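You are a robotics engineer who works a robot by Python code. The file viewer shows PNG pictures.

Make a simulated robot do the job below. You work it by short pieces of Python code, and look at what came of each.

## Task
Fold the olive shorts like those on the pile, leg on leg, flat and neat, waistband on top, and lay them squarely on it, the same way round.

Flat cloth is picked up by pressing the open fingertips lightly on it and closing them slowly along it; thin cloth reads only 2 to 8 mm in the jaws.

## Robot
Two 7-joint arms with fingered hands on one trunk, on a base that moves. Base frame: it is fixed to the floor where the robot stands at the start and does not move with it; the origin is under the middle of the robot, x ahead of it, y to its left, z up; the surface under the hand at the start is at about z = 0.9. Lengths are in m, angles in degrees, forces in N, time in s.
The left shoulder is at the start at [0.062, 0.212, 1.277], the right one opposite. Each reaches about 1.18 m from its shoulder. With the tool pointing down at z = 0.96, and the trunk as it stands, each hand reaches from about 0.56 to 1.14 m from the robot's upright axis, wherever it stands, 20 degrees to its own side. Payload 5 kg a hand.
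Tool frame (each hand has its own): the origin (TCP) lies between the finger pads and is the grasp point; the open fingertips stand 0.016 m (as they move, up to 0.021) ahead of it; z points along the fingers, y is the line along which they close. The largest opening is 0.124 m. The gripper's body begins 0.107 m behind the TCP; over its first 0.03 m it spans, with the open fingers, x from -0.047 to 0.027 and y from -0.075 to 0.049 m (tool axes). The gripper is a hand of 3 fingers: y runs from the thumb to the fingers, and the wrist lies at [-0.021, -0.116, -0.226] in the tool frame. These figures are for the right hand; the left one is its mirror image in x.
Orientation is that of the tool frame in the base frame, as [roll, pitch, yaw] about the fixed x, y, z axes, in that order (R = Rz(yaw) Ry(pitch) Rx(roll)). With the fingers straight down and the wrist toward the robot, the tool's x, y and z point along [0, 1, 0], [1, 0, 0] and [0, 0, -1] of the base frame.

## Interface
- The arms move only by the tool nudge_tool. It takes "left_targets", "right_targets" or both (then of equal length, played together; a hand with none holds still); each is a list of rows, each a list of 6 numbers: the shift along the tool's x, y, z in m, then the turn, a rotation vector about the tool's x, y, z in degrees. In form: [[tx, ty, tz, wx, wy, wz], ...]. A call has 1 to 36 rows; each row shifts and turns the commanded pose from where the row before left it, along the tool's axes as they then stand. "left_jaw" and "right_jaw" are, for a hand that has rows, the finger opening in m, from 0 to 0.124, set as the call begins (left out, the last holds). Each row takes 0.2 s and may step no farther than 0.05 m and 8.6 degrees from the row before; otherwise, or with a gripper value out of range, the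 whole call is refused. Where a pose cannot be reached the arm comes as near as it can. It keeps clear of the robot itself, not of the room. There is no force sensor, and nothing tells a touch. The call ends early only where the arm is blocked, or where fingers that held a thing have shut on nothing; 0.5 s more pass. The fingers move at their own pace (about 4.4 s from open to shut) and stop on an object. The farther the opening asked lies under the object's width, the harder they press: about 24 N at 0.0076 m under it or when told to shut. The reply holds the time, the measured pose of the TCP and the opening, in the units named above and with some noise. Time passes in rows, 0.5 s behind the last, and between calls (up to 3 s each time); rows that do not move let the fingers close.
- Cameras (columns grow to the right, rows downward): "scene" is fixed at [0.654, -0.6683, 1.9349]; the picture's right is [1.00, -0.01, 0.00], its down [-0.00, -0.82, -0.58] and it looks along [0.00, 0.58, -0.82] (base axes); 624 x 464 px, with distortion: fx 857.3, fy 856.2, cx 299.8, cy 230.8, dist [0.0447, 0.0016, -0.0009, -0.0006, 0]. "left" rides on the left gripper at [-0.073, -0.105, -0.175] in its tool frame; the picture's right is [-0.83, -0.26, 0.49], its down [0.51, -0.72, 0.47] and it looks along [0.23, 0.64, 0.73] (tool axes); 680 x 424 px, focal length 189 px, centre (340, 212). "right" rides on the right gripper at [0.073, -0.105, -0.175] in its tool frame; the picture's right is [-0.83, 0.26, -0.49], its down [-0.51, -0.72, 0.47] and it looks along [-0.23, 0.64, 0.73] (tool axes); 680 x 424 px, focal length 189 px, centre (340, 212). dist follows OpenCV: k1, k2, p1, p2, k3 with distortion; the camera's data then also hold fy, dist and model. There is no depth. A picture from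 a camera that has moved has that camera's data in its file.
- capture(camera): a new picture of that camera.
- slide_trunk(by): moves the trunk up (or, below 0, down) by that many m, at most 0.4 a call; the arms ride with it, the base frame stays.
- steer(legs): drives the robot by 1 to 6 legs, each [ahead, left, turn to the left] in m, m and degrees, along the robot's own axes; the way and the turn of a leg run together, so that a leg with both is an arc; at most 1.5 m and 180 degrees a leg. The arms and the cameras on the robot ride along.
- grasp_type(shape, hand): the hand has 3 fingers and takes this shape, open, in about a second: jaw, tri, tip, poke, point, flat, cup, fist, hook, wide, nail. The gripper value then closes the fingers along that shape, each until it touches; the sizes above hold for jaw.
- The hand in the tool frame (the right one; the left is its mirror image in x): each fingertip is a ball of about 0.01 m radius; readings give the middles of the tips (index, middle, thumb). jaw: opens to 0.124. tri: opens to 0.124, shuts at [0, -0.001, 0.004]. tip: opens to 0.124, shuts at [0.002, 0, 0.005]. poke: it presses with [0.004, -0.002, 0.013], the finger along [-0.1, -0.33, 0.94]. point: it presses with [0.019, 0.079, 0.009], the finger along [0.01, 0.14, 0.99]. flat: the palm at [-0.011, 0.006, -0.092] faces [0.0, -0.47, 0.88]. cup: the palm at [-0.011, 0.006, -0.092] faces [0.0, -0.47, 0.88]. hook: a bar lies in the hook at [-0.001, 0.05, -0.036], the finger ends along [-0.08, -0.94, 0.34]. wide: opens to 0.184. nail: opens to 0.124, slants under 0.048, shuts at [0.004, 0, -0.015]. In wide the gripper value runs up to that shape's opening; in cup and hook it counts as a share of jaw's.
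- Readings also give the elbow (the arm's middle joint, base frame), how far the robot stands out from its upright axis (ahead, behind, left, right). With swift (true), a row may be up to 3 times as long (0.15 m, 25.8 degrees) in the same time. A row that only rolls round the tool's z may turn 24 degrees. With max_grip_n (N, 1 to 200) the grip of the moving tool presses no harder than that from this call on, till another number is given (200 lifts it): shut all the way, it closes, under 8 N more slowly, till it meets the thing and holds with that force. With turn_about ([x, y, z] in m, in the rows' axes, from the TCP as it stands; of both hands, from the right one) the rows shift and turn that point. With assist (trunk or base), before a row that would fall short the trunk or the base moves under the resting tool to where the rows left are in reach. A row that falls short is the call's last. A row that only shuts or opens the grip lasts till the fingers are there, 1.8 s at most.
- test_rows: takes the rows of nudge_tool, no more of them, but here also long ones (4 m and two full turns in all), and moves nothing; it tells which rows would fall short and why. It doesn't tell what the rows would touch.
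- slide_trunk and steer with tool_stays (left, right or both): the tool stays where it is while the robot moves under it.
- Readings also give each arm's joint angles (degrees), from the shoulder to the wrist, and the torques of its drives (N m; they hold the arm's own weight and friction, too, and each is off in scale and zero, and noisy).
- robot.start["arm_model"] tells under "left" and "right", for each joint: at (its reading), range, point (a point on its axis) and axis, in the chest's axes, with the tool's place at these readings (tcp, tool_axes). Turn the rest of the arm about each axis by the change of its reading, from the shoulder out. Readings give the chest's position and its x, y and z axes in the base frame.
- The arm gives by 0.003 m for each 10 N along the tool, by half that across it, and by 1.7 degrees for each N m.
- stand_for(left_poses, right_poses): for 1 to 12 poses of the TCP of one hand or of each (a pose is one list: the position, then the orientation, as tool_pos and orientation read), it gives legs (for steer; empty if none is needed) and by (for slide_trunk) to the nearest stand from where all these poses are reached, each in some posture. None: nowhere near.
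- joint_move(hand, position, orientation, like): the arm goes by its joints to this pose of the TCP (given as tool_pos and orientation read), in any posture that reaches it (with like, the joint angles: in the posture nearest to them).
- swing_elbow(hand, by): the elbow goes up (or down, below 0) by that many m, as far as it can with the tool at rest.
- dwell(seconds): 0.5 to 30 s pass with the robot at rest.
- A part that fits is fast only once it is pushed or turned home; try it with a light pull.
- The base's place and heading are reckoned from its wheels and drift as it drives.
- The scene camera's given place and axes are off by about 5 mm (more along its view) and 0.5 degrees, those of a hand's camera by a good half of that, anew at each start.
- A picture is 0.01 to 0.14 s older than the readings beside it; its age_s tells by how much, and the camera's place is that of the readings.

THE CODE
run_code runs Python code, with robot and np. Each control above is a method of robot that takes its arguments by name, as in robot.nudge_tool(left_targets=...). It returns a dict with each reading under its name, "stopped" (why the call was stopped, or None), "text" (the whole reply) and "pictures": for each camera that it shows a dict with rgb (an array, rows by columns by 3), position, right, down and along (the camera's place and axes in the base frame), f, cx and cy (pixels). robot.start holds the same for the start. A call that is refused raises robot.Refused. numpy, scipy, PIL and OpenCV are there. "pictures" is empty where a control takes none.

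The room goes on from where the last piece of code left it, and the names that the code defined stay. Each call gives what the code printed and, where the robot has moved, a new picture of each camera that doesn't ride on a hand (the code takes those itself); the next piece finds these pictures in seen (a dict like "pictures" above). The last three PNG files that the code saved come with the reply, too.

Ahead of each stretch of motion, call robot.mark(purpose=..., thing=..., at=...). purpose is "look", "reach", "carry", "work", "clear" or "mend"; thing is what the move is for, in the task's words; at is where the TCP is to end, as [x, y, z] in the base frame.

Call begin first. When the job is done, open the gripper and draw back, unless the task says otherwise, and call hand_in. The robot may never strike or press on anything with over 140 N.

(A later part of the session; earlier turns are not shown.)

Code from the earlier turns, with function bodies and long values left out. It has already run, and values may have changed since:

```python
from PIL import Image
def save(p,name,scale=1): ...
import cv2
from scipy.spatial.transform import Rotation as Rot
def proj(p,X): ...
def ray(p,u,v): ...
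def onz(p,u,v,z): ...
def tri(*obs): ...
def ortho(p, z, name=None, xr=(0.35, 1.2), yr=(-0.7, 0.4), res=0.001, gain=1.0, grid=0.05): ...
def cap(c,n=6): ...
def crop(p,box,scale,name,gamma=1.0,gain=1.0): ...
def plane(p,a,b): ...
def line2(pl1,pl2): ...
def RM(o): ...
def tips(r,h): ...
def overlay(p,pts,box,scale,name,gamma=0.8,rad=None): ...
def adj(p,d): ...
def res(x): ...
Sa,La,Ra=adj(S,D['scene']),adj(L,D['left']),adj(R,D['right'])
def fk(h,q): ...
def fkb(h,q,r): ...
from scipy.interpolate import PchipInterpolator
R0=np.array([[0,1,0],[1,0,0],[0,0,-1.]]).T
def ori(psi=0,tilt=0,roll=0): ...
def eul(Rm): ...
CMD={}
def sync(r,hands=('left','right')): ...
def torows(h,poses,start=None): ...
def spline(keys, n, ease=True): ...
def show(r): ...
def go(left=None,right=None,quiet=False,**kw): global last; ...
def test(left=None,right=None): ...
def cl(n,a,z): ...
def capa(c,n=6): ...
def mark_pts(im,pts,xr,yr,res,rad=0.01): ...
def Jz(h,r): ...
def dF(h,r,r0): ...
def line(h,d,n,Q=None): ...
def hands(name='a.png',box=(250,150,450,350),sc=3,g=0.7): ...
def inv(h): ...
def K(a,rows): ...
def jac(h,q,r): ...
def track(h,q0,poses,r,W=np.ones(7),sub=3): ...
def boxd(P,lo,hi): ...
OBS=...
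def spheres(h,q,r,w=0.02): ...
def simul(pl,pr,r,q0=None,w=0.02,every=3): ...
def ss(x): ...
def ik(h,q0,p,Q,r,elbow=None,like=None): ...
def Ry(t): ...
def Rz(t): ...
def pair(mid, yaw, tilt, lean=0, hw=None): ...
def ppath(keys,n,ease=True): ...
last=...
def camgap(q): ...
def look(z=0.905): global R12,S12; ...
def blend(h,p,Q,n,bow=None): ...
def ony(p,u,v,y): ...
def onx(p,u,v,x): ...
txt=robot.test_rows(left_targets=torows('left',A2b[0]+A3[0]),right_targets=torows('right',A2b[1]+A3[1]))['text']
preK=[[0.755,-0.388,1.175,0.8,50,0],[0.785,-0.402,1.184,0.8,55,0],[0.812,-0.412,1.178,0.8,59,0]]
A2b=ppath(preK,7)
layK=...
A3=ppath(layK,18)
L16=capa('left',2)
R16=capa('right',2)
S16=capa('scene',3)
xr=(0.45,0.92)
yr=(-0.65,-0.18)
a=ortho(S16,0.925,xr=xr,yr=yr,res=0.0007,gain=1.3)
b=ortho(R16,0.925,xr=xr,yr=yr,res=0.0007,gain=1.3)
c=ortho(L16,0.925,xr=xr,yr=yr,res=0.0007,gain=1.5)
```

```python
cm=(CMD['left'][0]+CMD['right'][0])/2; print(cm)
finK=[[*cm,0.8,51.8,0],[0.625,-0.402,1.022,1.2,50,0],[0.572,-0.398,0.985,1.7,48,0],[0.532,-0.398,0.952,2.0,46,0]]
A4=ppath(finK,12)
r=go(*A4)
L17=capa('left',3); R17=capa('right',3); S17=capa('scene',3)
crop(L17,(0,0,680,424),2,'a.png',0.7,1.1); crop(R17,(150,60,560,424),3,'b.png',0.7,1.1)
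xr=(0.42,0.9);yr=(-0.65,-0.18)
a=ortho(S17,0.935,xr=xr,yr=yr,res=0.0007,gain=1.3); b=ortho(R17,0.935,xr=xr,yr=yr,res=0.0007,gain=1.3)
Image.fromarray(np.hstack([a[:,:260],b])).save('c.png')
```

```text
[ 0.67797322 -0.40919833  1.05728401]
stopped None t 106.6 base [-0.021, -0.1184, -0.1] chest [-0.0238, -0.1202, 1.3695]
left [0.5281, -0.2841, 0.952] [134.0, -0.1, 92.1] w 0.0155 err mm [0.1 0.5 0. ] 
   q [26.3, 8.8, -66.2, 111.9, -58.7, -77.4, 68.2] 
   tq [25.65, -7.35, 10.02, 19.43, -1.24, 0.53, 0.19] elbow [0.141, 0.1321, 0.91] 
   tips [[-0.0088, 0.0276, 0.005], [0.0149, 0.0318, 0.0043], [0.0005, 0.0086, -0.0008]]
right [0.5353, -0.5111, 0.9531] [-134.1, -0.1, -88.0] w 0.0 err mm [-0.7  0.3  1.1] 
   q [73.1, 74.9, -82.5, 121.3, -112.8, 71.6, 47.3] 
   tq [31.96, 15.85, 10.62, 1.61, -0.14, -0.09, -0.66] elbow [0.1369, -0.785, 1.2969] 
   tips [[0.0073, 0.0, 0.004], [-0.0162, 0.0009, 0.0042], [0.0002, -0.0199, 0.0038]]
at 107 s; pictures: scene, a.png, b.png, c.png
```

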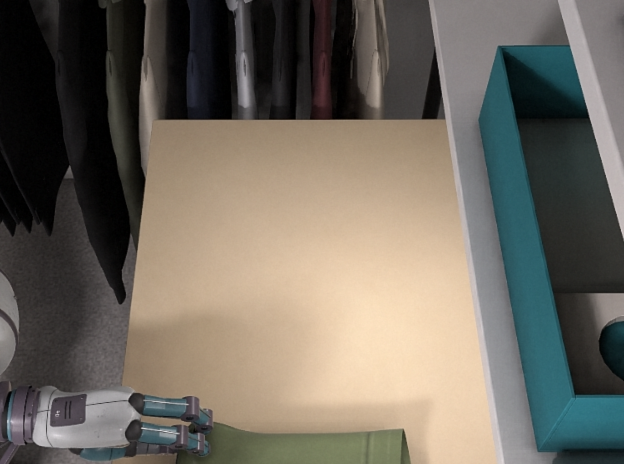

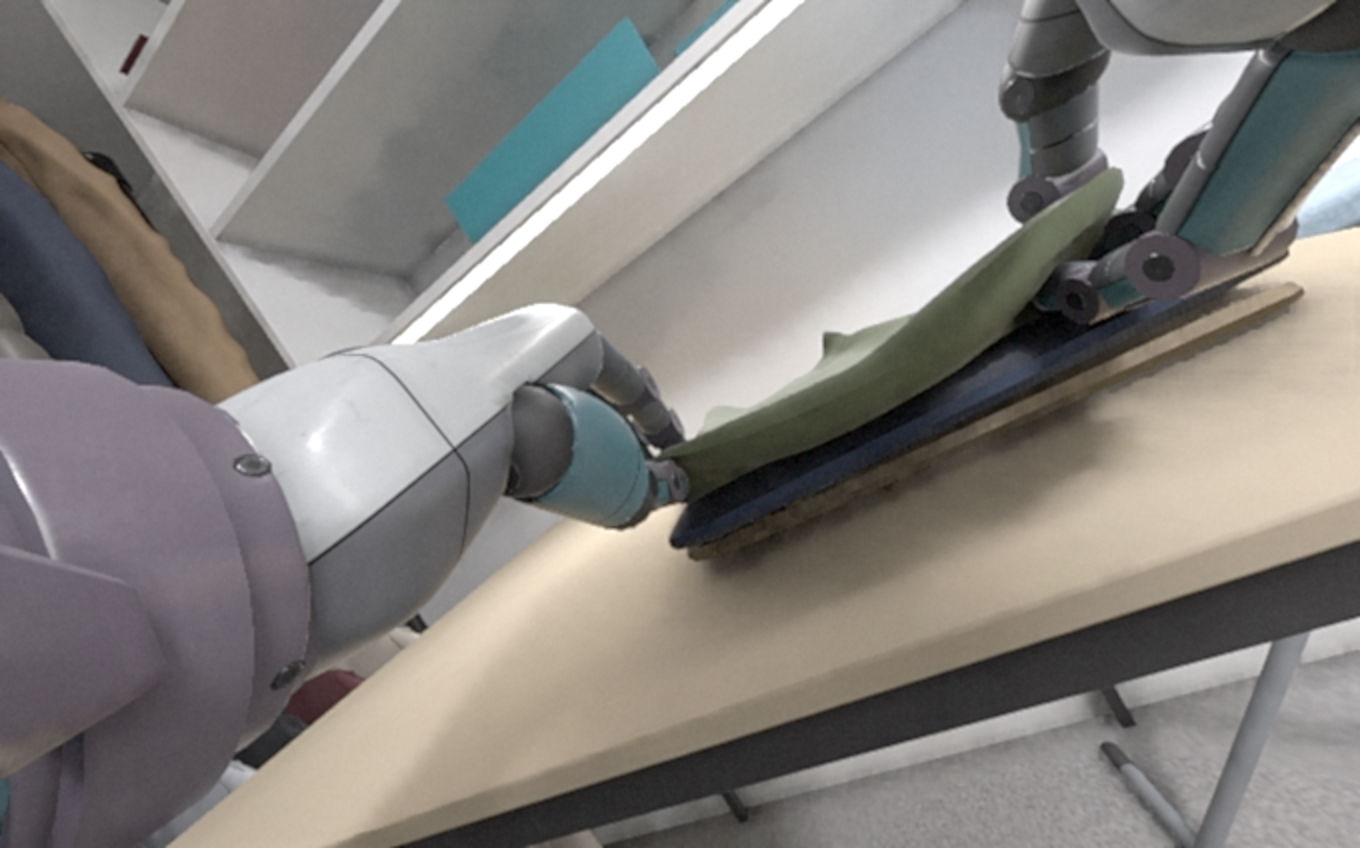

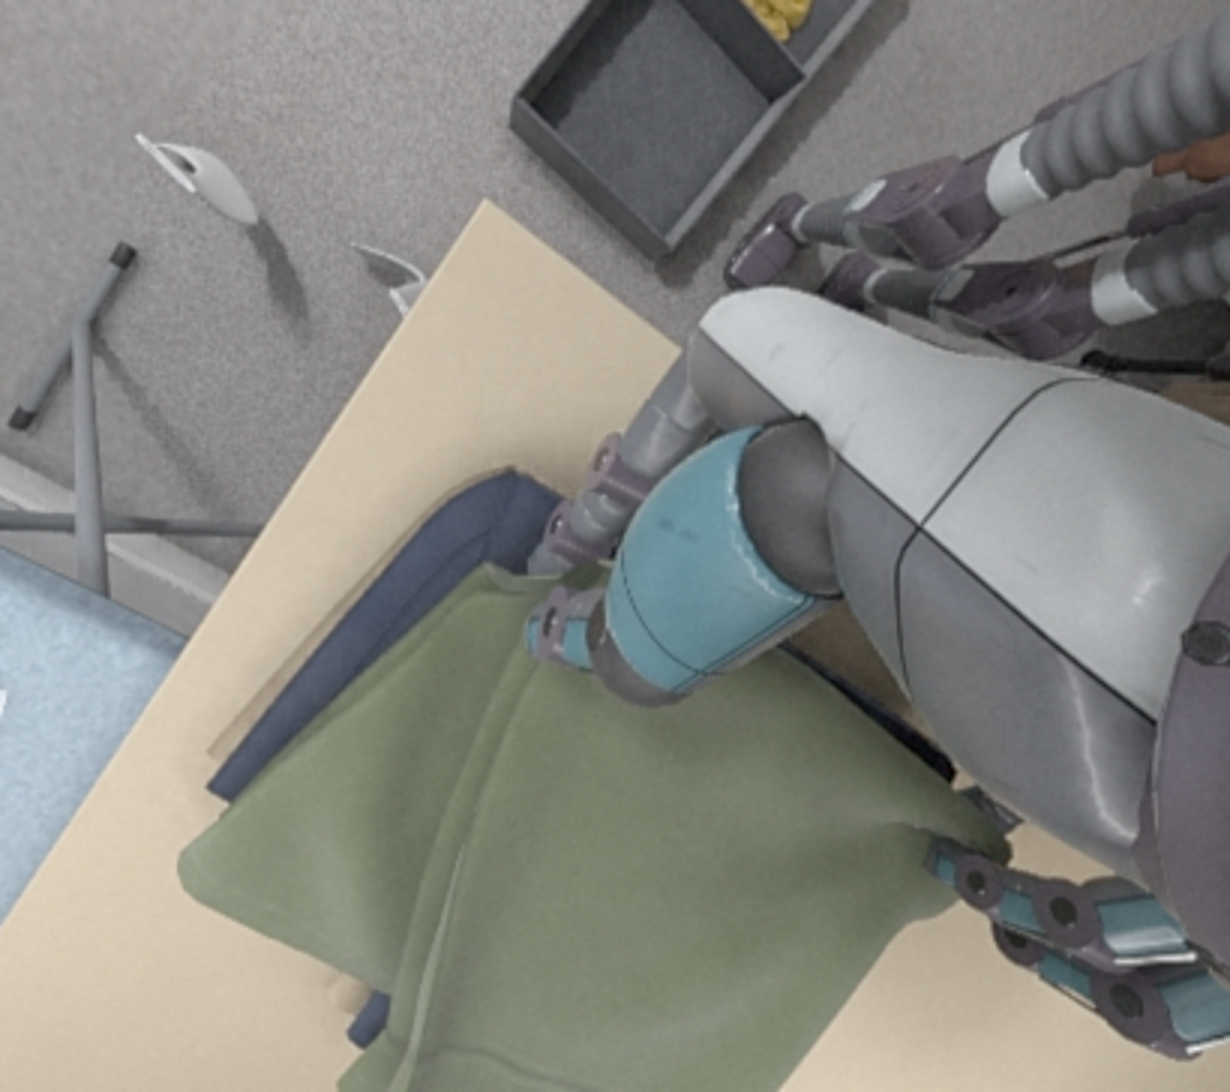

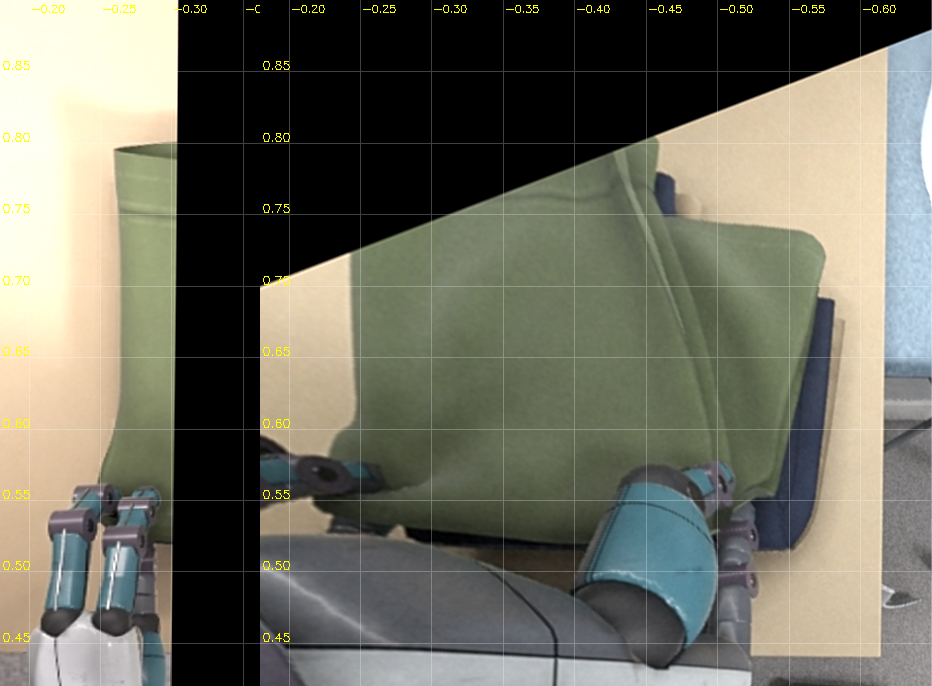

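```python
d=[-0.010,-0.003,-0.003]
r=go(line('left',d,3),line('right',d,3),quiet=True)
robot.mark(purpose='clear',thing='olive shorts on the pile',at=[0.46,-0.288,1.0])
def rel(h,keys,n):
    p,Q=CMD[h]; f=PchipInterpolator(np.linspace(0,1,len(keys)),np.array(keys,float)); return [(p+k,Q) for k in f(np.arange(1,n+1)/n)]
pL=rel('left',[[0,0,0],[-0.001,0,0.006],[-0.006,0,0.017],[-0.03,0,0.022],[-0.058,0,0.04]],14)
pR=rel('right',[[0,0,0],[-0.001,0,0.005],[-0.006,0,0.014],[-0.03,0,0.02],[-0.06,0,0.04]],14)
simul(pL,pR,last,w=0.045,every=4)
txt=robot.test_rows(left_targets=torows('left',pL),right_targets=torows('right',pR))['text']; print(txt[:300])
if txt.startswith('every'):
    r=go(pL,pR,left_jaw=0.045,right_jaw=0.045)
    L18=capa('left',3); R18=capa('right',3); S18=capa('scene',3)
    crop(L18,(0,0,680,424),2,'a.png',0.7,1.1); crop(R18,(150,60,560,424),3,'b.png',0.7,1.1)
    a=ortho(S18,0.935,xr=xr,yr=yr,res=0.0007,gain=1.3); b=ortho(R18,0.935,xr=xr,yr=yr,res=0.0007,gain=1.3)
    Image.fromarray(np.hstack([a[:,:260],b])).save('c.png')
```

```text
0 [ 26   9 -67 112 -59 -78  68] [0.14 0.13 0.91] 0.000 [  72   76  -83  122 -113   71   47] [ 0.13 -0.79  1.3 ] 0.000  | 0.054 thumbbase-table | 0.072 knuckle-table | arms 0.129 cam-knuckle
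4 [ 26   9 -67 113 -59 -79  67] [0.14 0.13 0.91] 0.000 [  73   77  -82  123 -113   71   47] [ 0.13 -0.79  1.3 ] 0.000  | 0.063 thumbbase-table | 0.079 knuckle-table | arms 0.128 cam-knuckle
8 [ 25   8 -68 115 -60 -80  66] [0.13 0.13 0.91] 0.000 [  73   78  -82  125 -113   72   48] [ 0.11 -0.79  1.31] 0.000  | 0.075 thumbbase-table | 0.088 knuckle-table | arms 0.128 cam-knuckle
12 [ 24   8 -70 119 -62 -83  64] [0.12 0.13 0.9 ] 0.000 [  73   82  -82  130 -112   72   49] [ 0.09 -0.8   1.32] 0.000  | 0.098 thumbbase-table | 0.110 knuckle-table | arms 0.128 cam-knuckle
13 [ 23   8 -70 120 -62 -83  63] [0.12 0.13 0.9 ] 0.000 [  73   83  -82  132 -112   72   50] [ 0.08 -0.8   1.33] 0.000  | 0.108 thumbbase-table | 0.119 knuckle-table | arms 0.127 cam-knuckle
every row is in reach
left fingertips at the last pose, as now bent (base frame): [[0.483, -0.295, 1.006], [0.484, -0.271, 1.009], [0.465, -0.286, 0.996]]
right fingertips at the last pose, as now bent (base frame): [[0.469, -0.522, 0.988], [0.467, -0.498, 0.987], [0.482, -0.514, 1.002]]
stopped None t 111.0 base [-0.0209, -0.1184, -0.1] chest [-0.0233, -0.1202, 1.3694]
left [0.4598, -0.2864, 0.9887] [134.0, 0.0, 92.0] w 0.0462 err mm [-0.2  1.2 -0.3] 
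   q [22.9, 8.2, -69.9, 120.0, -62.6, -83.0, 62.9] 
   tq [21.53, -9.1, 6.72, 18.07, -1.37, 0.6, 0.36] elbow [0.1121, 0.126, 0.9009] 
   tips [[-0.008, 0.0325, 0.0047], [0.0154, 0.0321, 0.0057], [-0.0004, -0.0345, 0.003]]
right [0.4664, -0.5141, 0.9904] [-134.1, -0.1, -87.9] w 0.0446 err mm [0.4 0.3 1.4] 
   q [72.6, 82.9, -80.9, 131.8, -112.0, 72.8, 49.7] 
   tq [24.43, 16.27, 9.71, 1.38, -0.21, -0.07, -0.61] elbow [0.0799, -0.8021, 1.3271] 
   tips [[0.0084, 0.0321, 0.0053], [-0.0151, 0.0321, 0.0046], [0.0001, -0.034, 0.0034]]
at 111 s; pictures: scene, a.png, b.png, c.png
```

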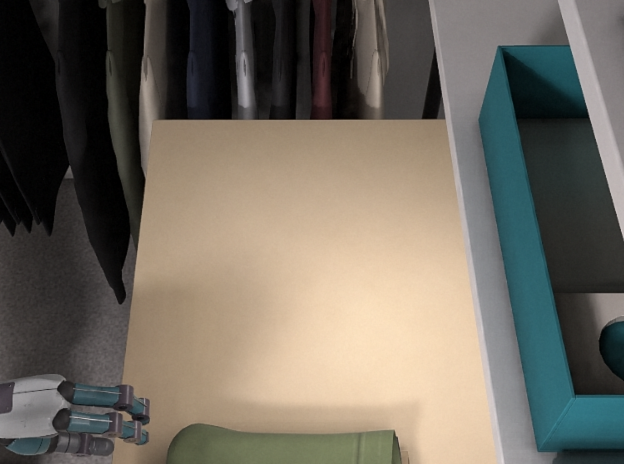

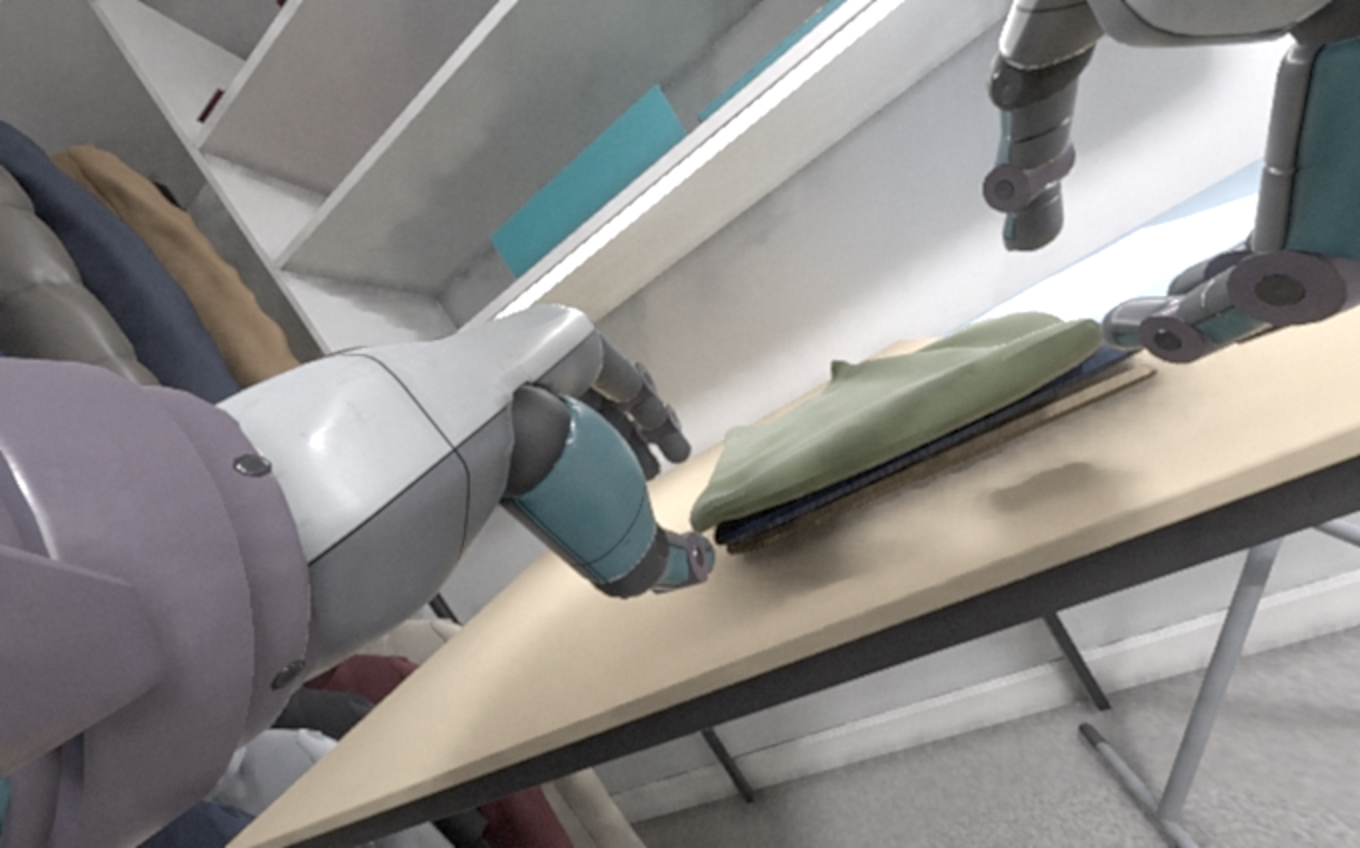

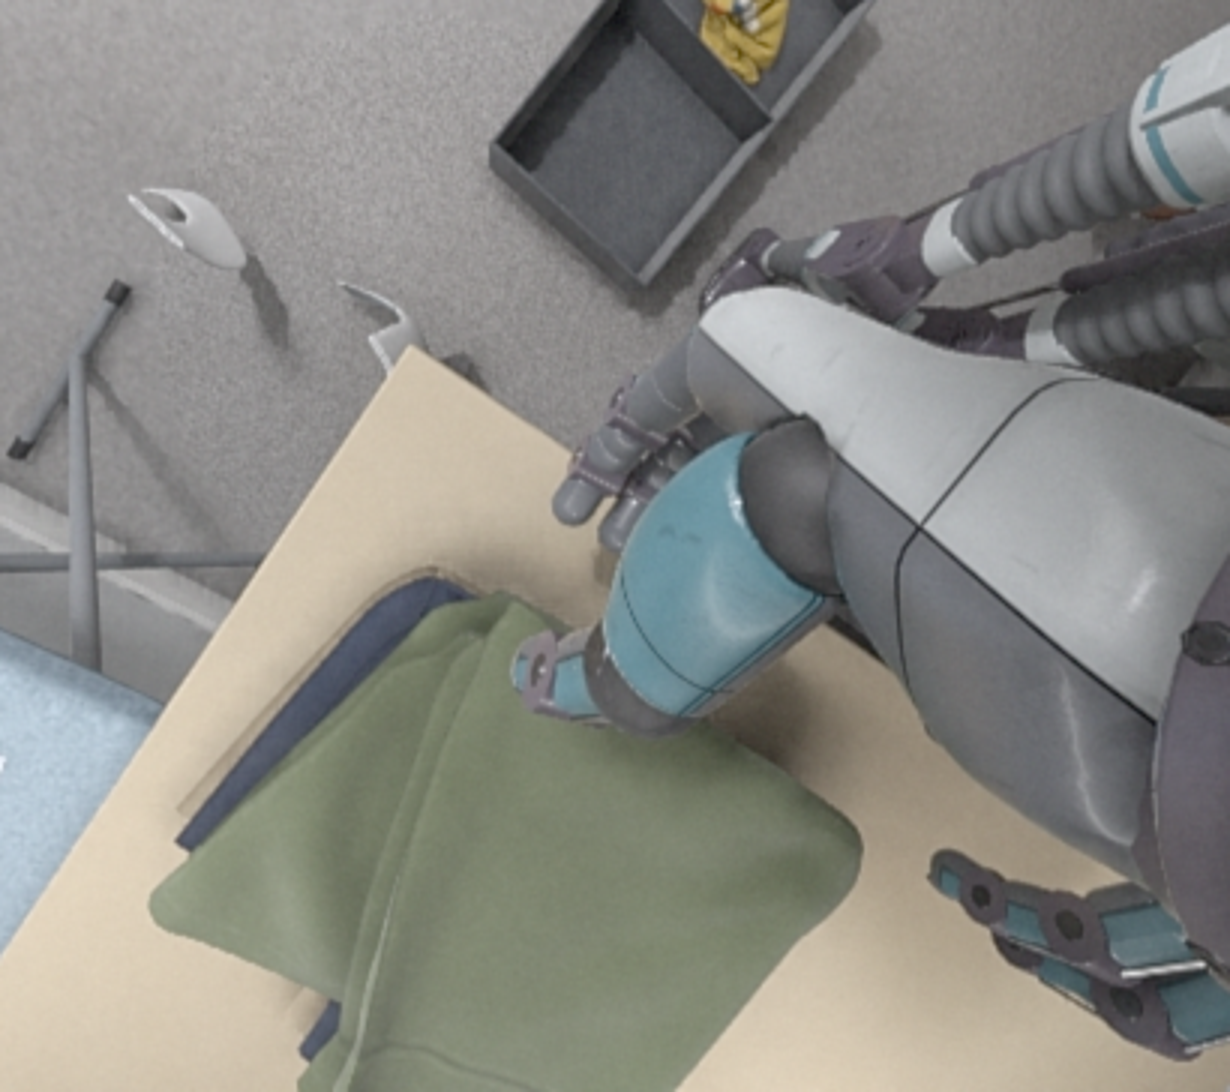

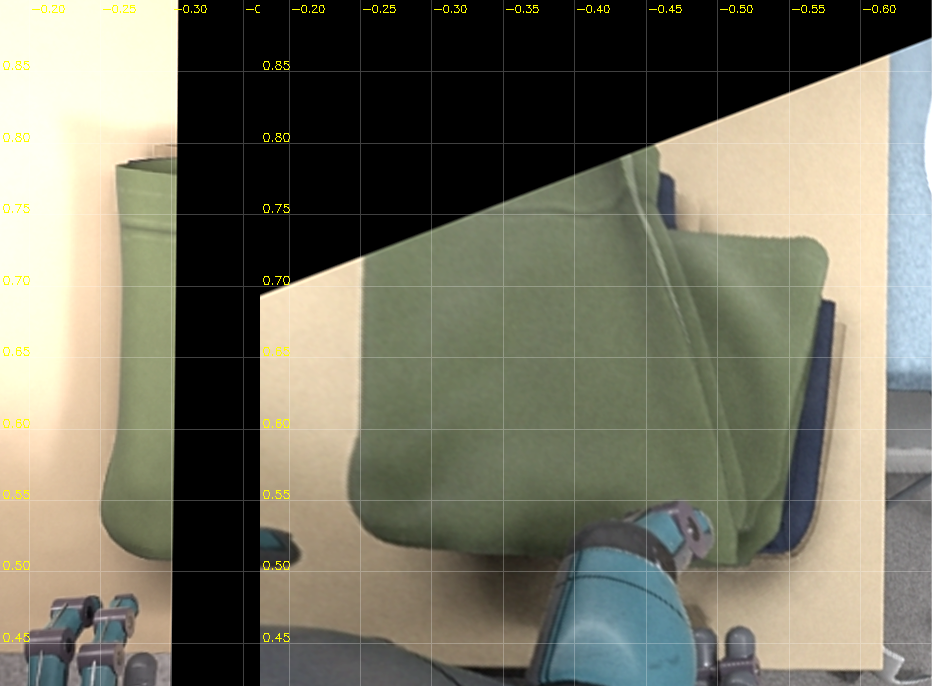

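```python
L18=capa('left',10); R18=capa('right',10)
crop(L18,(335,135,590,290),5,'a.png',0.8,1.15); crop(R18,(190,230,460,424),5,'b.png',0.9,1.3)
print(L18['position'],R18['position'])
for nm,(u,v) in {'hump top':(512,156),'hump l':(490,161),'hump r':(530,160),'waist tip':(418,180),'waist mid':(400,197),'waist left':(365,214),'fold top mid':(470,185),'fold right':(545,160)}.items():
    print(nm,[np.round(onx(L18,u,v,x),3) for x in (0.53,0.62,0.68,0.72,0.79)])
```

```text
[ 0.26012952 -0.36733702  1.03157131] [ 0.41449583 -0.5889834   1.18796301]
hump top [array([ 0.53 , -0.509,  0.969]), array([ 0.62 , -0.557,  0.948]), array([ 0.68 , -0.588,  0.934]), array([ 0.72 , -0.609,  0.924]), array([ 0.79 , -0.646,  0.908])]
hump l [array([ 0.53 , -0.488,  0.976]), array([ 0.62 , -0.528,  0.958]), array([ 0.68 , -0.555,  0.945]), array([ 0.72 , -0.572,  0.937]), array([ 0.79 , -0.604,  0.923])]
hump r [array([ 0.53 , -0.523,  0.954]), array([ 0.62 , -0.574,  0.928]), array([ 0.68 , -0.609,  0.911]), array([ 0.72 , -0.632,  0.9  ]), array([ 0.79 , -0.672,  0.88 ])]
waist tip [array([ 0.53 , -0.407,  1.001]), array([ 0.62 , -0.42 ,  0.991]), array([ 0.68 , -0.429,  0.984]), array([ 0.72 , -0.435,  0.979]), array([ 0.79 , -0.446,  0.971])]
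waist mid [array([ 0.53 , -0.377,  0.993]), array([ 0.62 , -0.38 ,  0.981]), array([ 0.68 , -0.382,  0.972]), array([ 0.72 , -0.383,  0.966]), array([ 0.79 , -0.385,  0.956])]
waist left [array([ 0.53 , -0.323,  0.997]), array([ 0.62 , -0.308,  0.986]), array([ 0.68 , -0.299,  0.978]), array([ 0.72 , -0.292,  0.973]), array([ 0.79 , -0.281,  0.965])]
fold top mid [array([ 0.53 , -0.456,  0.962]), array([ 0.62 , -0.486,  0.939]), array([ 0.68 , -0.506,  0.923]), array([ 0.72 , -0.519,  0.913]), array([ 0.79 , -0.542,  0.895])]
fold right [array([ 0.53 , -0.535,  0.946]), array([ 0.62 , -0.591,  0.917]), array([ 0.68 , -0.628,  0.898]), array([ 0.72 , -0.653,  0.886]), array([ 0.79 , -0.696,  0.863])]
at 111 s; pictures: a.png, b.png
```

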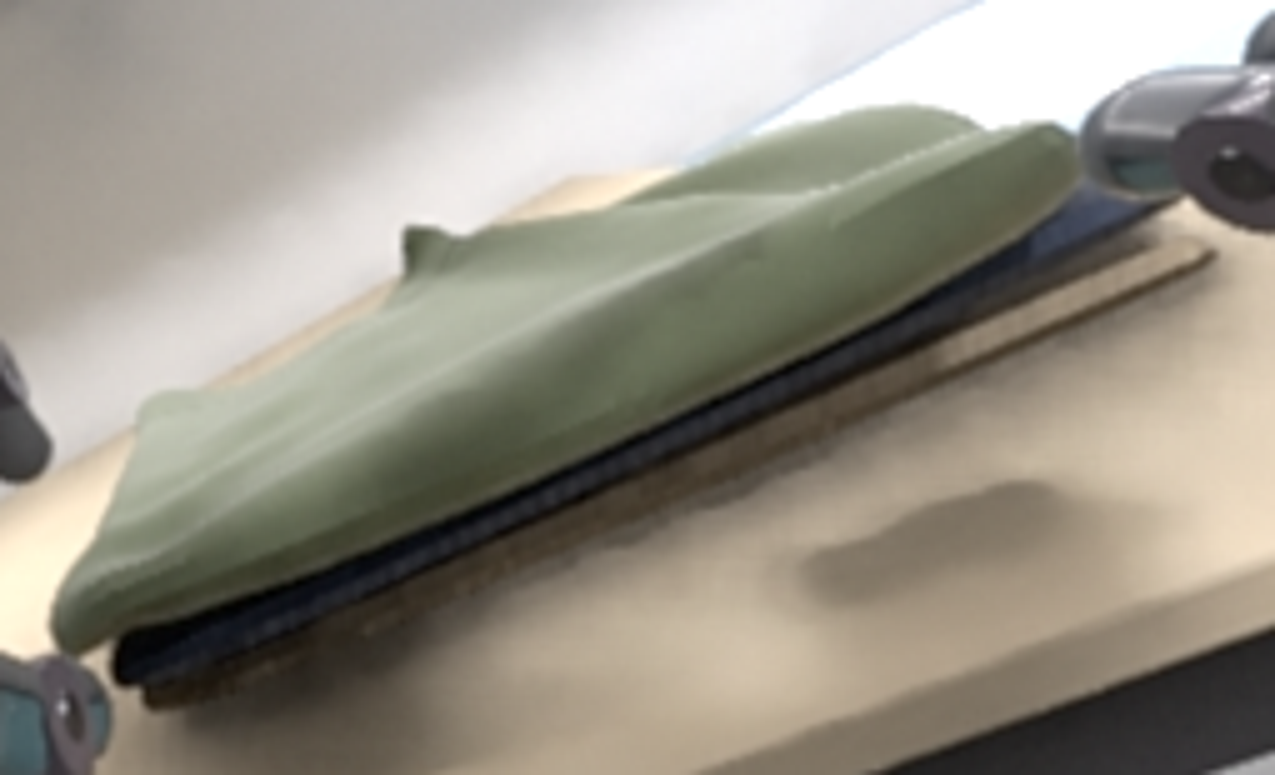

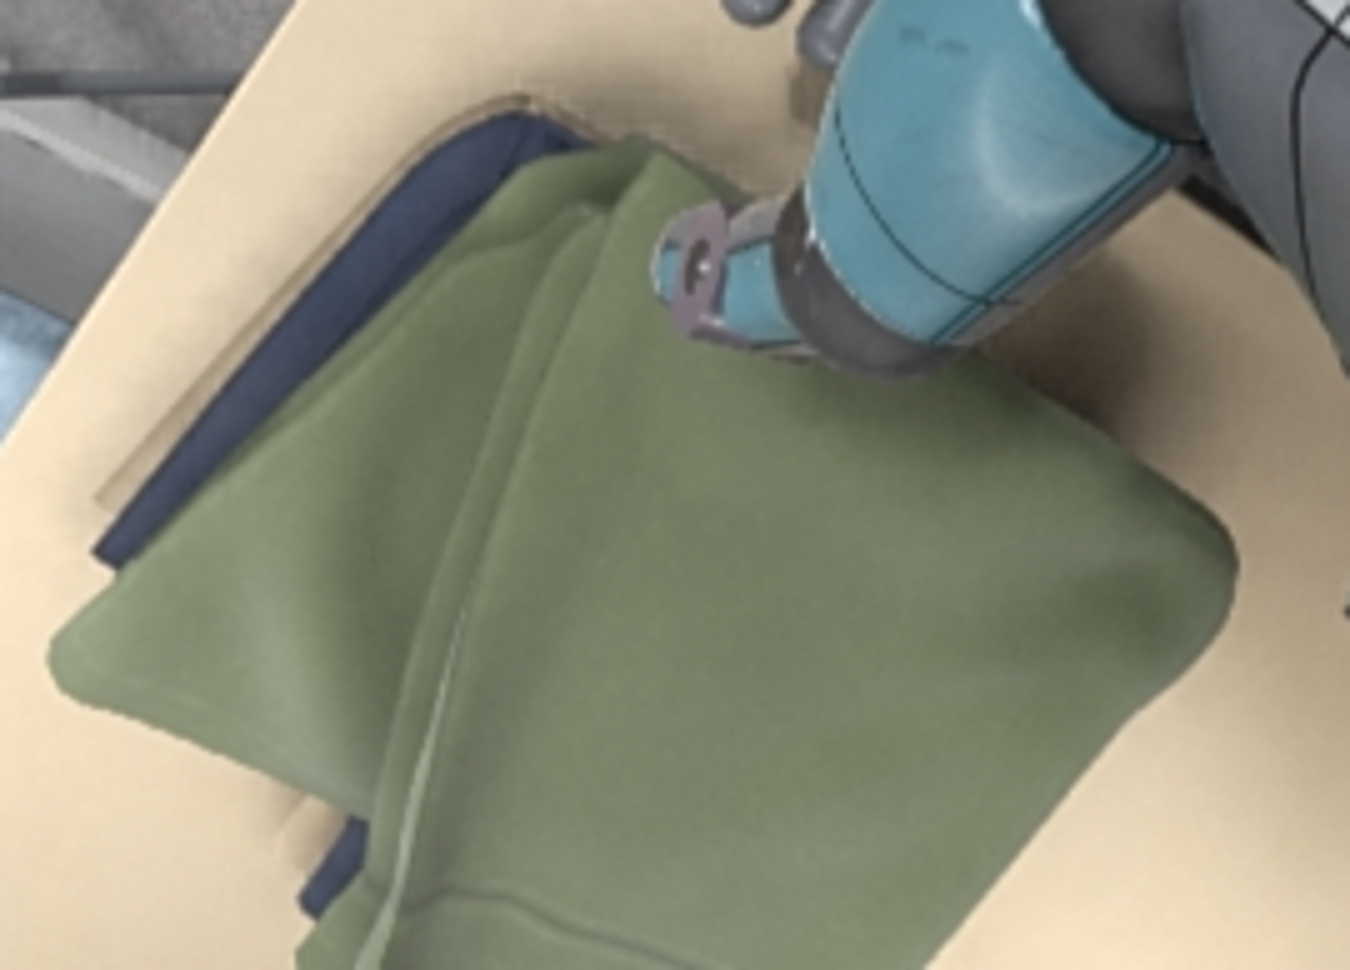

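```python
def Rx(t): return Rot.from_euler('x',t,degrees=True).as_matrix()
def oriR(yaw,tilt,lean): return Rz(yaw)@Rx(lean)@Ry(tilt)@Rz(180)@R0
def pathR(keys,n):
    Kk=np.array(keys,float); f=PchipInterpolator(np.linspace(0,1,len(Kk)),Kk); s=np.arange(1,n+1)/n; s=0.5*s+0.5*(0.5-0.5*np.cos(np.pi*s))
    return [(k[:3],oriR(*k[3:])) for k in f(s)]
print(np.round(oriR(2,46,0)-CMD['right'][1],3).max())
OBS['board']=([0.68,-1.6,0.8],[1.14,-0.62,0.87]); OBS['pile']=([0.51,-0.58,0.9],[0.8,-0.255,0.96])
pc=CMD['right'][0]
for tgt,yw,tl,ln in [((0.64,-0.62,0.975),0,5,52),((0.66,-0.63,0.975),0,10,55)]:
    Q=oriR(yw,tl,ln); cam=np.array(tgt)+Q@[0.073,-0.105,-0.175]
    pc_=dict(position=cam,right=Q@[-0.83,0.26,-0.49],down=Q@[-0.51,-0.72,0.47],along=Q@[-0.23,0.64,0.73],f=189.4,cx=340,cy=212)
    print('cam',np.round(cam,3),np.round(proj(pc_,np.array([[0.73,-0.57,0.93],[0.73,-0.52,0.94],[0.6,-0.55,0.93]]))))
    pR=pathR([[*pc,2,46,0],[0.53,-0.56,1.0,1,33,18],[0.59,-0.60,0.995,0,18,38],[*tgt,yw,tl,ln]],12)
    simul([CMD['left']]*12,pR,last,w=0.045,every=3)
    print(robot.test_rows(right_targets=torows('right',pR))['text'][:200], np.round(max(np.linalg.norm(x[3:]) for x in torows('right',pR)),1))
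```

```text
0.0
cam [ 0.729 -0.81   1.03 ] [[286. 335.]
 [307. 343.]
 [329. 244.]]
0 [ 23   8 -70 120 -63 -83  63] [0.11 0.12 0.9 ] 0.000 [  73   83  -80  129 -107   72   46] [ 0.08 -0.8   1.33] 0.000  | 0.108 thumbbase-table | 0.110 thumbbase-pile | arms 0.143 cam-knuckle
3 [ 23   8 -70 120 -63 -83  63] [0.11 0.12 0.9 ] 0.000 [ 76  81 -77 112 -83  75  27] [ 0.1  -0.8   1.33] 0.000  | 0.108 thumbbase-table | 0.089 knuckle-pile | arms 0.218 knuckle-knuckle
6 [ 23   8 -70 120 -63 -83  63] [0.11 0.12 0.9 ] 0.000 [ 76  70 -76  82 -61  92   4] [ 0.18 -0.77  1.29] 0.000  | 0.108 thumbbase-table | 0.090 knuckle-pile | arms 0.237 wrist-upper
9 [ 23   8 -70 120 -63 -83  63] [0.11 0.12 0.9 ] 0.000 [ 78  55 -76  52 -55 113 -13] [ 0.27 -0.71  1.26] 0.000  | 0.108 thumbbase-table | 0.083 wrist-shelf | arms 0.197 wrist-upper
11 [ 23   8 -70 120 -63 -83  63] [0.11 0.12 0.9 ] 0.000 [ 82  47 -85  34 -52 115 -24] [ 0.33 -0.66  1.25] 0.050  | 0.108 thumbbase-table | 0.087 wrist-shelf | arms 0.178 wrist-upper
every row is in reach
right fingertips at the last pose, as now bent (base frame): [[0.608, -0.619, 0.966], [0.608, -0.605, 0.984], [0.674, -0.619, 0.976]] 8.2
cam [ 0.733 -0.828  1.025] [[295. 310.]
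 [312. 318.]
 [334. 231.]]
0 [ 23   8 -70 120 -63 -83  63] [0.11 0.12 0.9 ] 0.000 [  73   83  -80  129 -107   72   46] [ 0.08 -0.8   1.33] 0.000  | 0.108 thumbbase-table | 0.110 thumbbase-pile | arms 0.143 cam-knuckle
3 [ 23   8 -70 120 -63 -83  63] [0.11 0.12 0.9 ] 0.000 [ 76  81 -77 112 -83  75  27] [ 0.1  -0.8   1.33] 0.000  | 0.108 thumbbase-table | 0.089 knuckle-pile | arms 0.218 knuckle-knuckle
6 [ 23   8 -70 120 -63 -83  63] [0.11 0.12 0.9 ] 0.000 [ 76  70 -76  82 -61  92   4] [ 0.18 -0.77  1.29] 0.000  | 0.108 thumbbase-table | 0.090 knuckle-pile | arms 0.236 wrist-upper
9 [ 23   8 -70 120 -63 -83  63] [0.11 0.12 0.9 ] 0.000 [ 77  55 -75  49 -54 112 -15] [ 0.28 -0.71  1.26] 0.000  | 0.108 thumbbase-table | 0.085 wrist-shelf | arms 0.196 wrist-upper
11 [ 23   8 -70 120 -63 -83  63] [0.11 0.12 0.9 ] 0.000 [ 81  43 -82  24 -52 115 -28] [ 0.35 -0.64  1.25] 0.050  | 0.108 thumbbase-table | 0.092 wrist-shelf | arms 0.169 wrist-upper
every row is in reach
right fingertips at the last pose, as now bent (base frame): [[0.629, -0.626, 0.964], [0.629, -0.613, 0.983], [0.694, -0.631, 0.978]] 8.3
at 111 s; pictures: scene
```

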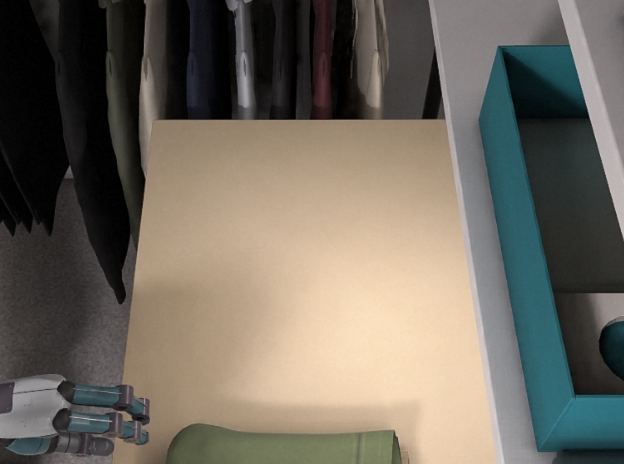

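```python
hand_poly=np.array([(318,300),(318,275),(335,250),(332,222),(360,185),(385,158),(410,155),(680,190),(680,424),(560,424),(535,350),(450,290),(425,262),(375,308)],np.float32)
targets=np.array([[0.735,-0.575,0.925],[0.735,-0.51,0.94],[0.66,-0.56,0.93],[0.735,-0.47,0.93]])
q_now=np.array(last['right_joint angles']); cands=[]
for yw in (0,-20,-40,-60,-80):
  for tl in (0,12,25,38):
    for ln in (0,20,35,50,65):
      Q=oriR(yw,tl,ln)
      for x in (0.60,0.64,0.68,0.72,0.76):
        for y in (-0.60,-0.63,-0.66):
          for z in (0.95,0.975):
            p=np.array([x,y,z]); w=p+Q@[-0.021,-0.116,-0.226]
            if np.linalg.norm(w-[-0.004,-0.332,1.365])>0.885 or w[2]<1.0: continue
            if z==0.95 and y>-0.62: continue
            cam=p+Q@[0.073,-0.105,-0.175]; d=targets[0]-cam; el=np.degrees(np.arcsin(-d[2]/np.linalg.norm(d)))
            pc_=dict(position=cam,right=Q@[-0.83,0.26,-0.49],down=Q@[-0.51,-0.72,0.47],along=Q@[-0.23,0.64,0.73],f=189.4,cx=340,cy=212)
            uv=proj(pc_,targets)
            if np.isnan(uv).any() or (uv[:,1]>410).any() or (uv[:,0]<10).any(): continue
            if max(cv2.pointPolygonTest(hand_poly,(float(a),float(b)),True) for a,b in uv)>-6: continue
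            cands.append((el-100*(cam[0]-0.72),el,x,y,z,yw,tl,ln,np.round(cam,2)))
cands.sort(key=lambda c:c[0]); n=0
for c in cands[:150]:
    q,e=ik('right',q_now,np.array(c[2:5]),oriR(*c[5:8]),last,like=q_now)
    if e<0.01 and abs(q[5])<108: print(np.round(c[1]),c[2:],np.round(q)); n+=1
    if n>12: break
```

```text
16.0 (0.72, -0.6, 0.975, 0, 38, 65, array([ 0.7 , -0.81,  0.99])) [ 60.  51. -44.  46. -52.  97. -13.]
11.0 (0.76, -0.66, 0.975, -60, 0, 65, array([ 0.65, -0.85,  0.98])) [ 57.  51. -37.  43. -49.  86.   9.]
13.0 (0.76, -0.63, 0.975, -60, 0, 65, array([ 0.65, -0.82,  0.98])) [ 55.  52. -38.  50. -47.  81.  11.]
7.0 (0.76, -0.66, 0.95, -80, 0, 65, array([ 0.59, -0.8 ,  0.96])) [ 40.  57. -29.  64. -47.  56.  20.]
8.0 (0.76, -0.63, 0.95, -80, 0, 65, array([ 0.59, -0.77,  0.96])) [ 39.  57. -29.  69. -48.  53.  22.]
16.0 (0.64, -0.6, 0.975, 0, 25, 65, array([ 0.66, -0.81,  0.99])) [ 59.  56. -50.  52. -49. 106. -14.]
14.0 (0.76, -0.6, 0.975, -60, 0, 65, array([ 0.65, -0.79,  0.98])) [ 53.  53. -38.  55. -46.  77.  13.]
13.0 (0.64, -0.63, 0.975, -20, 12, 65, array([ 0.63, -0.85,  0.99])) [ 57.  57. -48.  51. -46. 104.  -7.]
15.0 (0.68, -0.6, 0.975, 0, 38, 65, array([ 0.66, -0.81,  0.99])) [ 55.  57. -45.  57. -47.  92. -12.]
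14.0 (0.64, -0.6, 0.975, -20, 12, 65, array([ 0.63, -0.82,  0.99])) [ 56.  58. -49.  56. -44. 100.  -5.]
13.0 (0.6, -0.63, 0.975, 0, 25, 65, array([ 0.62, -0.84,  0.99])) [ 56.  61. -51.  56. -46. 106. -16.]
13.0 (0.64, -0.63, 0.975, 0, 38, 65, array([ 0.62, -0.84,  0.99])) [ 52.  63. -47.  60. -43.  92. -14.]
11.0 (0.6, -0.66, 0.975, -20, 12, 65, array([ 0.59, -0.88,  0.99])) [ 55.  62. -50.  54. -42. 104. -10.]
at 111 s; pictures: none, as the robot has not moved
```

```python
pR=pathR([[*pc,2,46,0],[0.54,-0.565,1.0,1,44,20],[0.63,-0.605,0.997,0,41,42],[0.71,-0.618,0.98,0,38,62]],13)
simul([CMD['left']]*13,pR,last,w=0.045,every=3)
txt=robot.test_rows(right_targets=torows('right',pR))['text']; print(txt[:300])
if txt.startswith('every'):
    robot.mark(purpose='look',thing='humped hem corner of the olive shorts',at=[0.71,-0.618,0.98])
    r=go(None,pR)
    R19=capa('right',10); crop(R19,(0,0,680,424),2,'a.png',0.75,1.1)
    uv=proj(R19,np.array([0.70,-0.55,0.935])); print(uv); u,v=int(uv[0]),int(uv[1])
    crop(R19,(u-70,max(0,v-110),u+80,min(424,v+80)),6,'b.png',0.75,1.2)
```

```text
0 [ 23   8 -70 120 -63 -83  63] [0.11 0.12 0.9 ] 0.000 [  73   84  -80  130 -108   70   46] [ 0.07 -0.8   1.33] 0.000  | 0.108 thumbbase-table | 0.110 thumbbase-pile | arms 0.141 cam-knuckle
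3 [ 23   8 -70 120 -63 -83  63] [0.11 0.12 0.9 ] 0.000 [ 74  85 -78 117 -89  63  29] [ 0.07 -0.81  1.34] 0.000  | 0.108 thumbbase-table | 0.083 knuckle-pile | arms 0.209 cam-knuckle
6 [ 23   8 -70 120 -63 -83  63] [0.11 0.12 0.9 ] 0.000 [ 73  79 -76  95 -62  66   5] [ 0.11 -0.8   1.32] 0.000  | 0.108 thumbbase-table | 0.068 knuckle-pile | arms 0.259 wrist-upper
9 [ 23   8 -70 120 -63 -83  63] [0.11 0.12 0.9 ] 0.000 [ 71  68 -73  69 -43  79 -11] [ 0.19 -0.76  1.27] 0.000  | 0.108 thumbbase-table | 0.077 knuckle-pile | arms 0.227 wrist-upper
12 [ 23   8 -70 120 -63 -83  63] [0.11 0.12 0.9 ] 0.000 [ 71  57 -72  49 -37  91 -18] [ 0.25 -0.72  1.24] 0.000  | 0.108 thumbbase-table | 0.076 knuckle-pile | arms 0.196 wrist-upper
every row is in reach
right fingertips at the last pose, as now bent (base frame): [[0.688, -0.601, 0.964], [0.688, -0.59, 0.984], [0.739, -0.634, 0.991]]
stopped None t 114.1 base [-0.0209, -0.1184, -0.2] chest [-0.0228, -0.1196, 1.369]
left [0.46, -0.2864, 0.9887] [134.0, 0.0, 92.0] w 0.0462 err mm [-0.   1.2 -0.3] 
   q [23.0, 8.1, -69.9, 120.0, -62.6, -83.1, 62.8] 
   tq [22.29, -7.67, 8.19, 18.12, -1.34, 0.61, 0.15] elbow [0.112, 0.1251, 0.901] 
   tips [[-0.008, 0.0325, 0.0047], [0.0154, 0.0321, 0.0057], [-0.0004, -0.0345, 0.003]]
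right [0.7095, -0.618, 0.9817] [-141.8, 62.0, -89.7] w 0.0446 err mm [-0.5 -0.   1.7] 
   q [71.7, 57.7, -72.3, 49.2, -36.2, 90.6, -18.2] 
   tq [46.34, 21.7, 8.59, 0.45, 2.02, 0.16, -0.4] elbow [0.2489, -0.7179, 1.237] 
   tips [[0.0084, 0.0321, 0.0053], [-0.0151, 0.0321, 0.0046], [0.0001, -0.034, 0.0034]]
[327.91100708 229.506658  ]
at 114 s; pictures: scene, a.png, b.png
```

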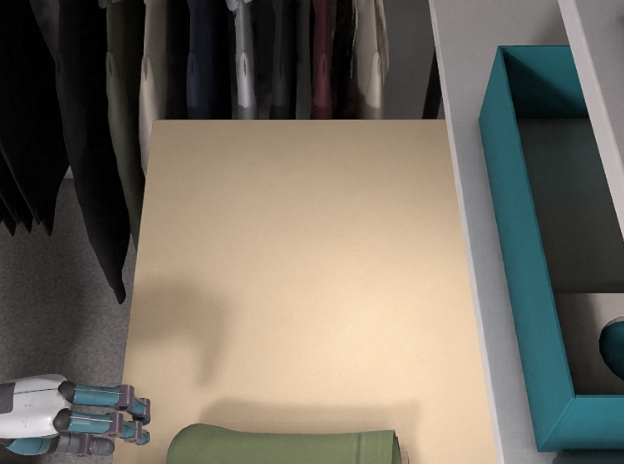

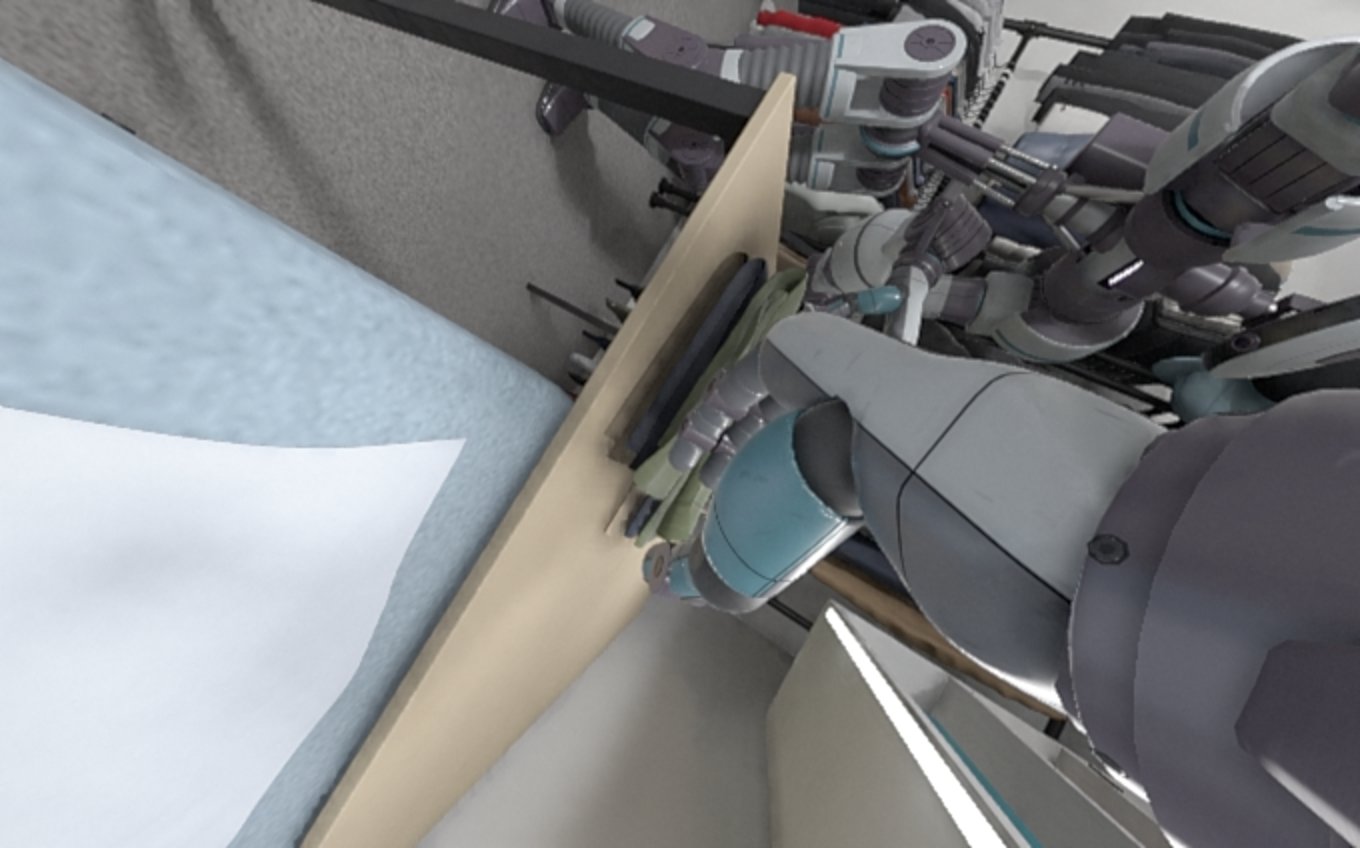

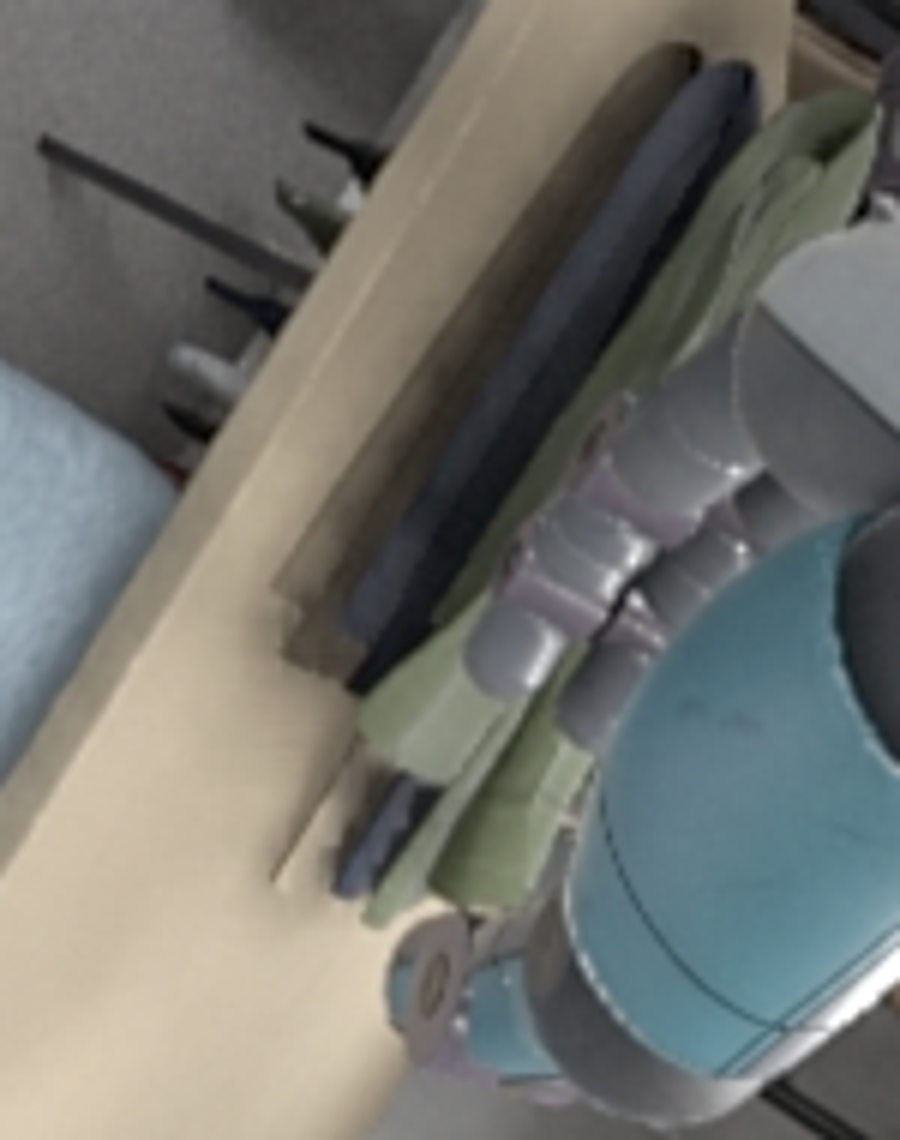

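```python
def side(p,y,name,xr=(0.48,0.84),zr=(0.88,1.0),res=0.00025,g=0.7,gain=1.25):
    xs=np.arange(xr[0],xr[1],res); zs=np.arange(zr[1],zr[0],-res); Zg,Xg=np.meshgrid(zs,xs,indexing='ij')
    uv=np.nan_to_num(proj(p,np.stack([Xg,np.full_like(Xg,y),Zg],-1)),nan=-1e3).astype(np.float32)
    a=np.clip(255*(p['rgb']*gain/255.)**g,0,255).astype(np.uint8); im=cv2.remap(a,uv[...,0],uv[...,1],cv2.INTER_LANCZOS4).copy()
    for x in np.arange(0.5,xr[1],0.05): cv2.putText(im,'|%.2f'%x,(int((x-xr[0])/res),im.shape[0]-6),0,0.5,(255,0,0),1)
    for z in np.arange(0.9,zr[1],0.02): cv2.putText(im,'-%.2f'%z,(0,int((zr[1]-z)/res)+4),0,0.5,(255,0,0),1)
    Image.fromarray(im).save(name)
R19=capa('right',20); print(R19['position']); side(R19,-0.56,'a.png')
L19=capa('left',10); crop(L19,(335,100,610,290),5,'b.png',0.8,1.15)
print('upper leg corner',tri((R19,317,240),(R18,200,361)))
print('pile hem corner',tri((R19,315.5,224),(R18,208.5,340)))
```

```text
[ 0.68287431 -0.83087853  1.0118753 ]
upper leg corner (array([ 0.71953597, -0.5752077 ,  0.93705216]), [0.0011438364360161146, 0.0011438364360159727])
pile hem corner (array([ 0.70048542, -0.58091835,  0.92382067]), [0.00029641233992463057, 0.00029641233992463604])
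at 114 s; pictures: a.png, b.png
```

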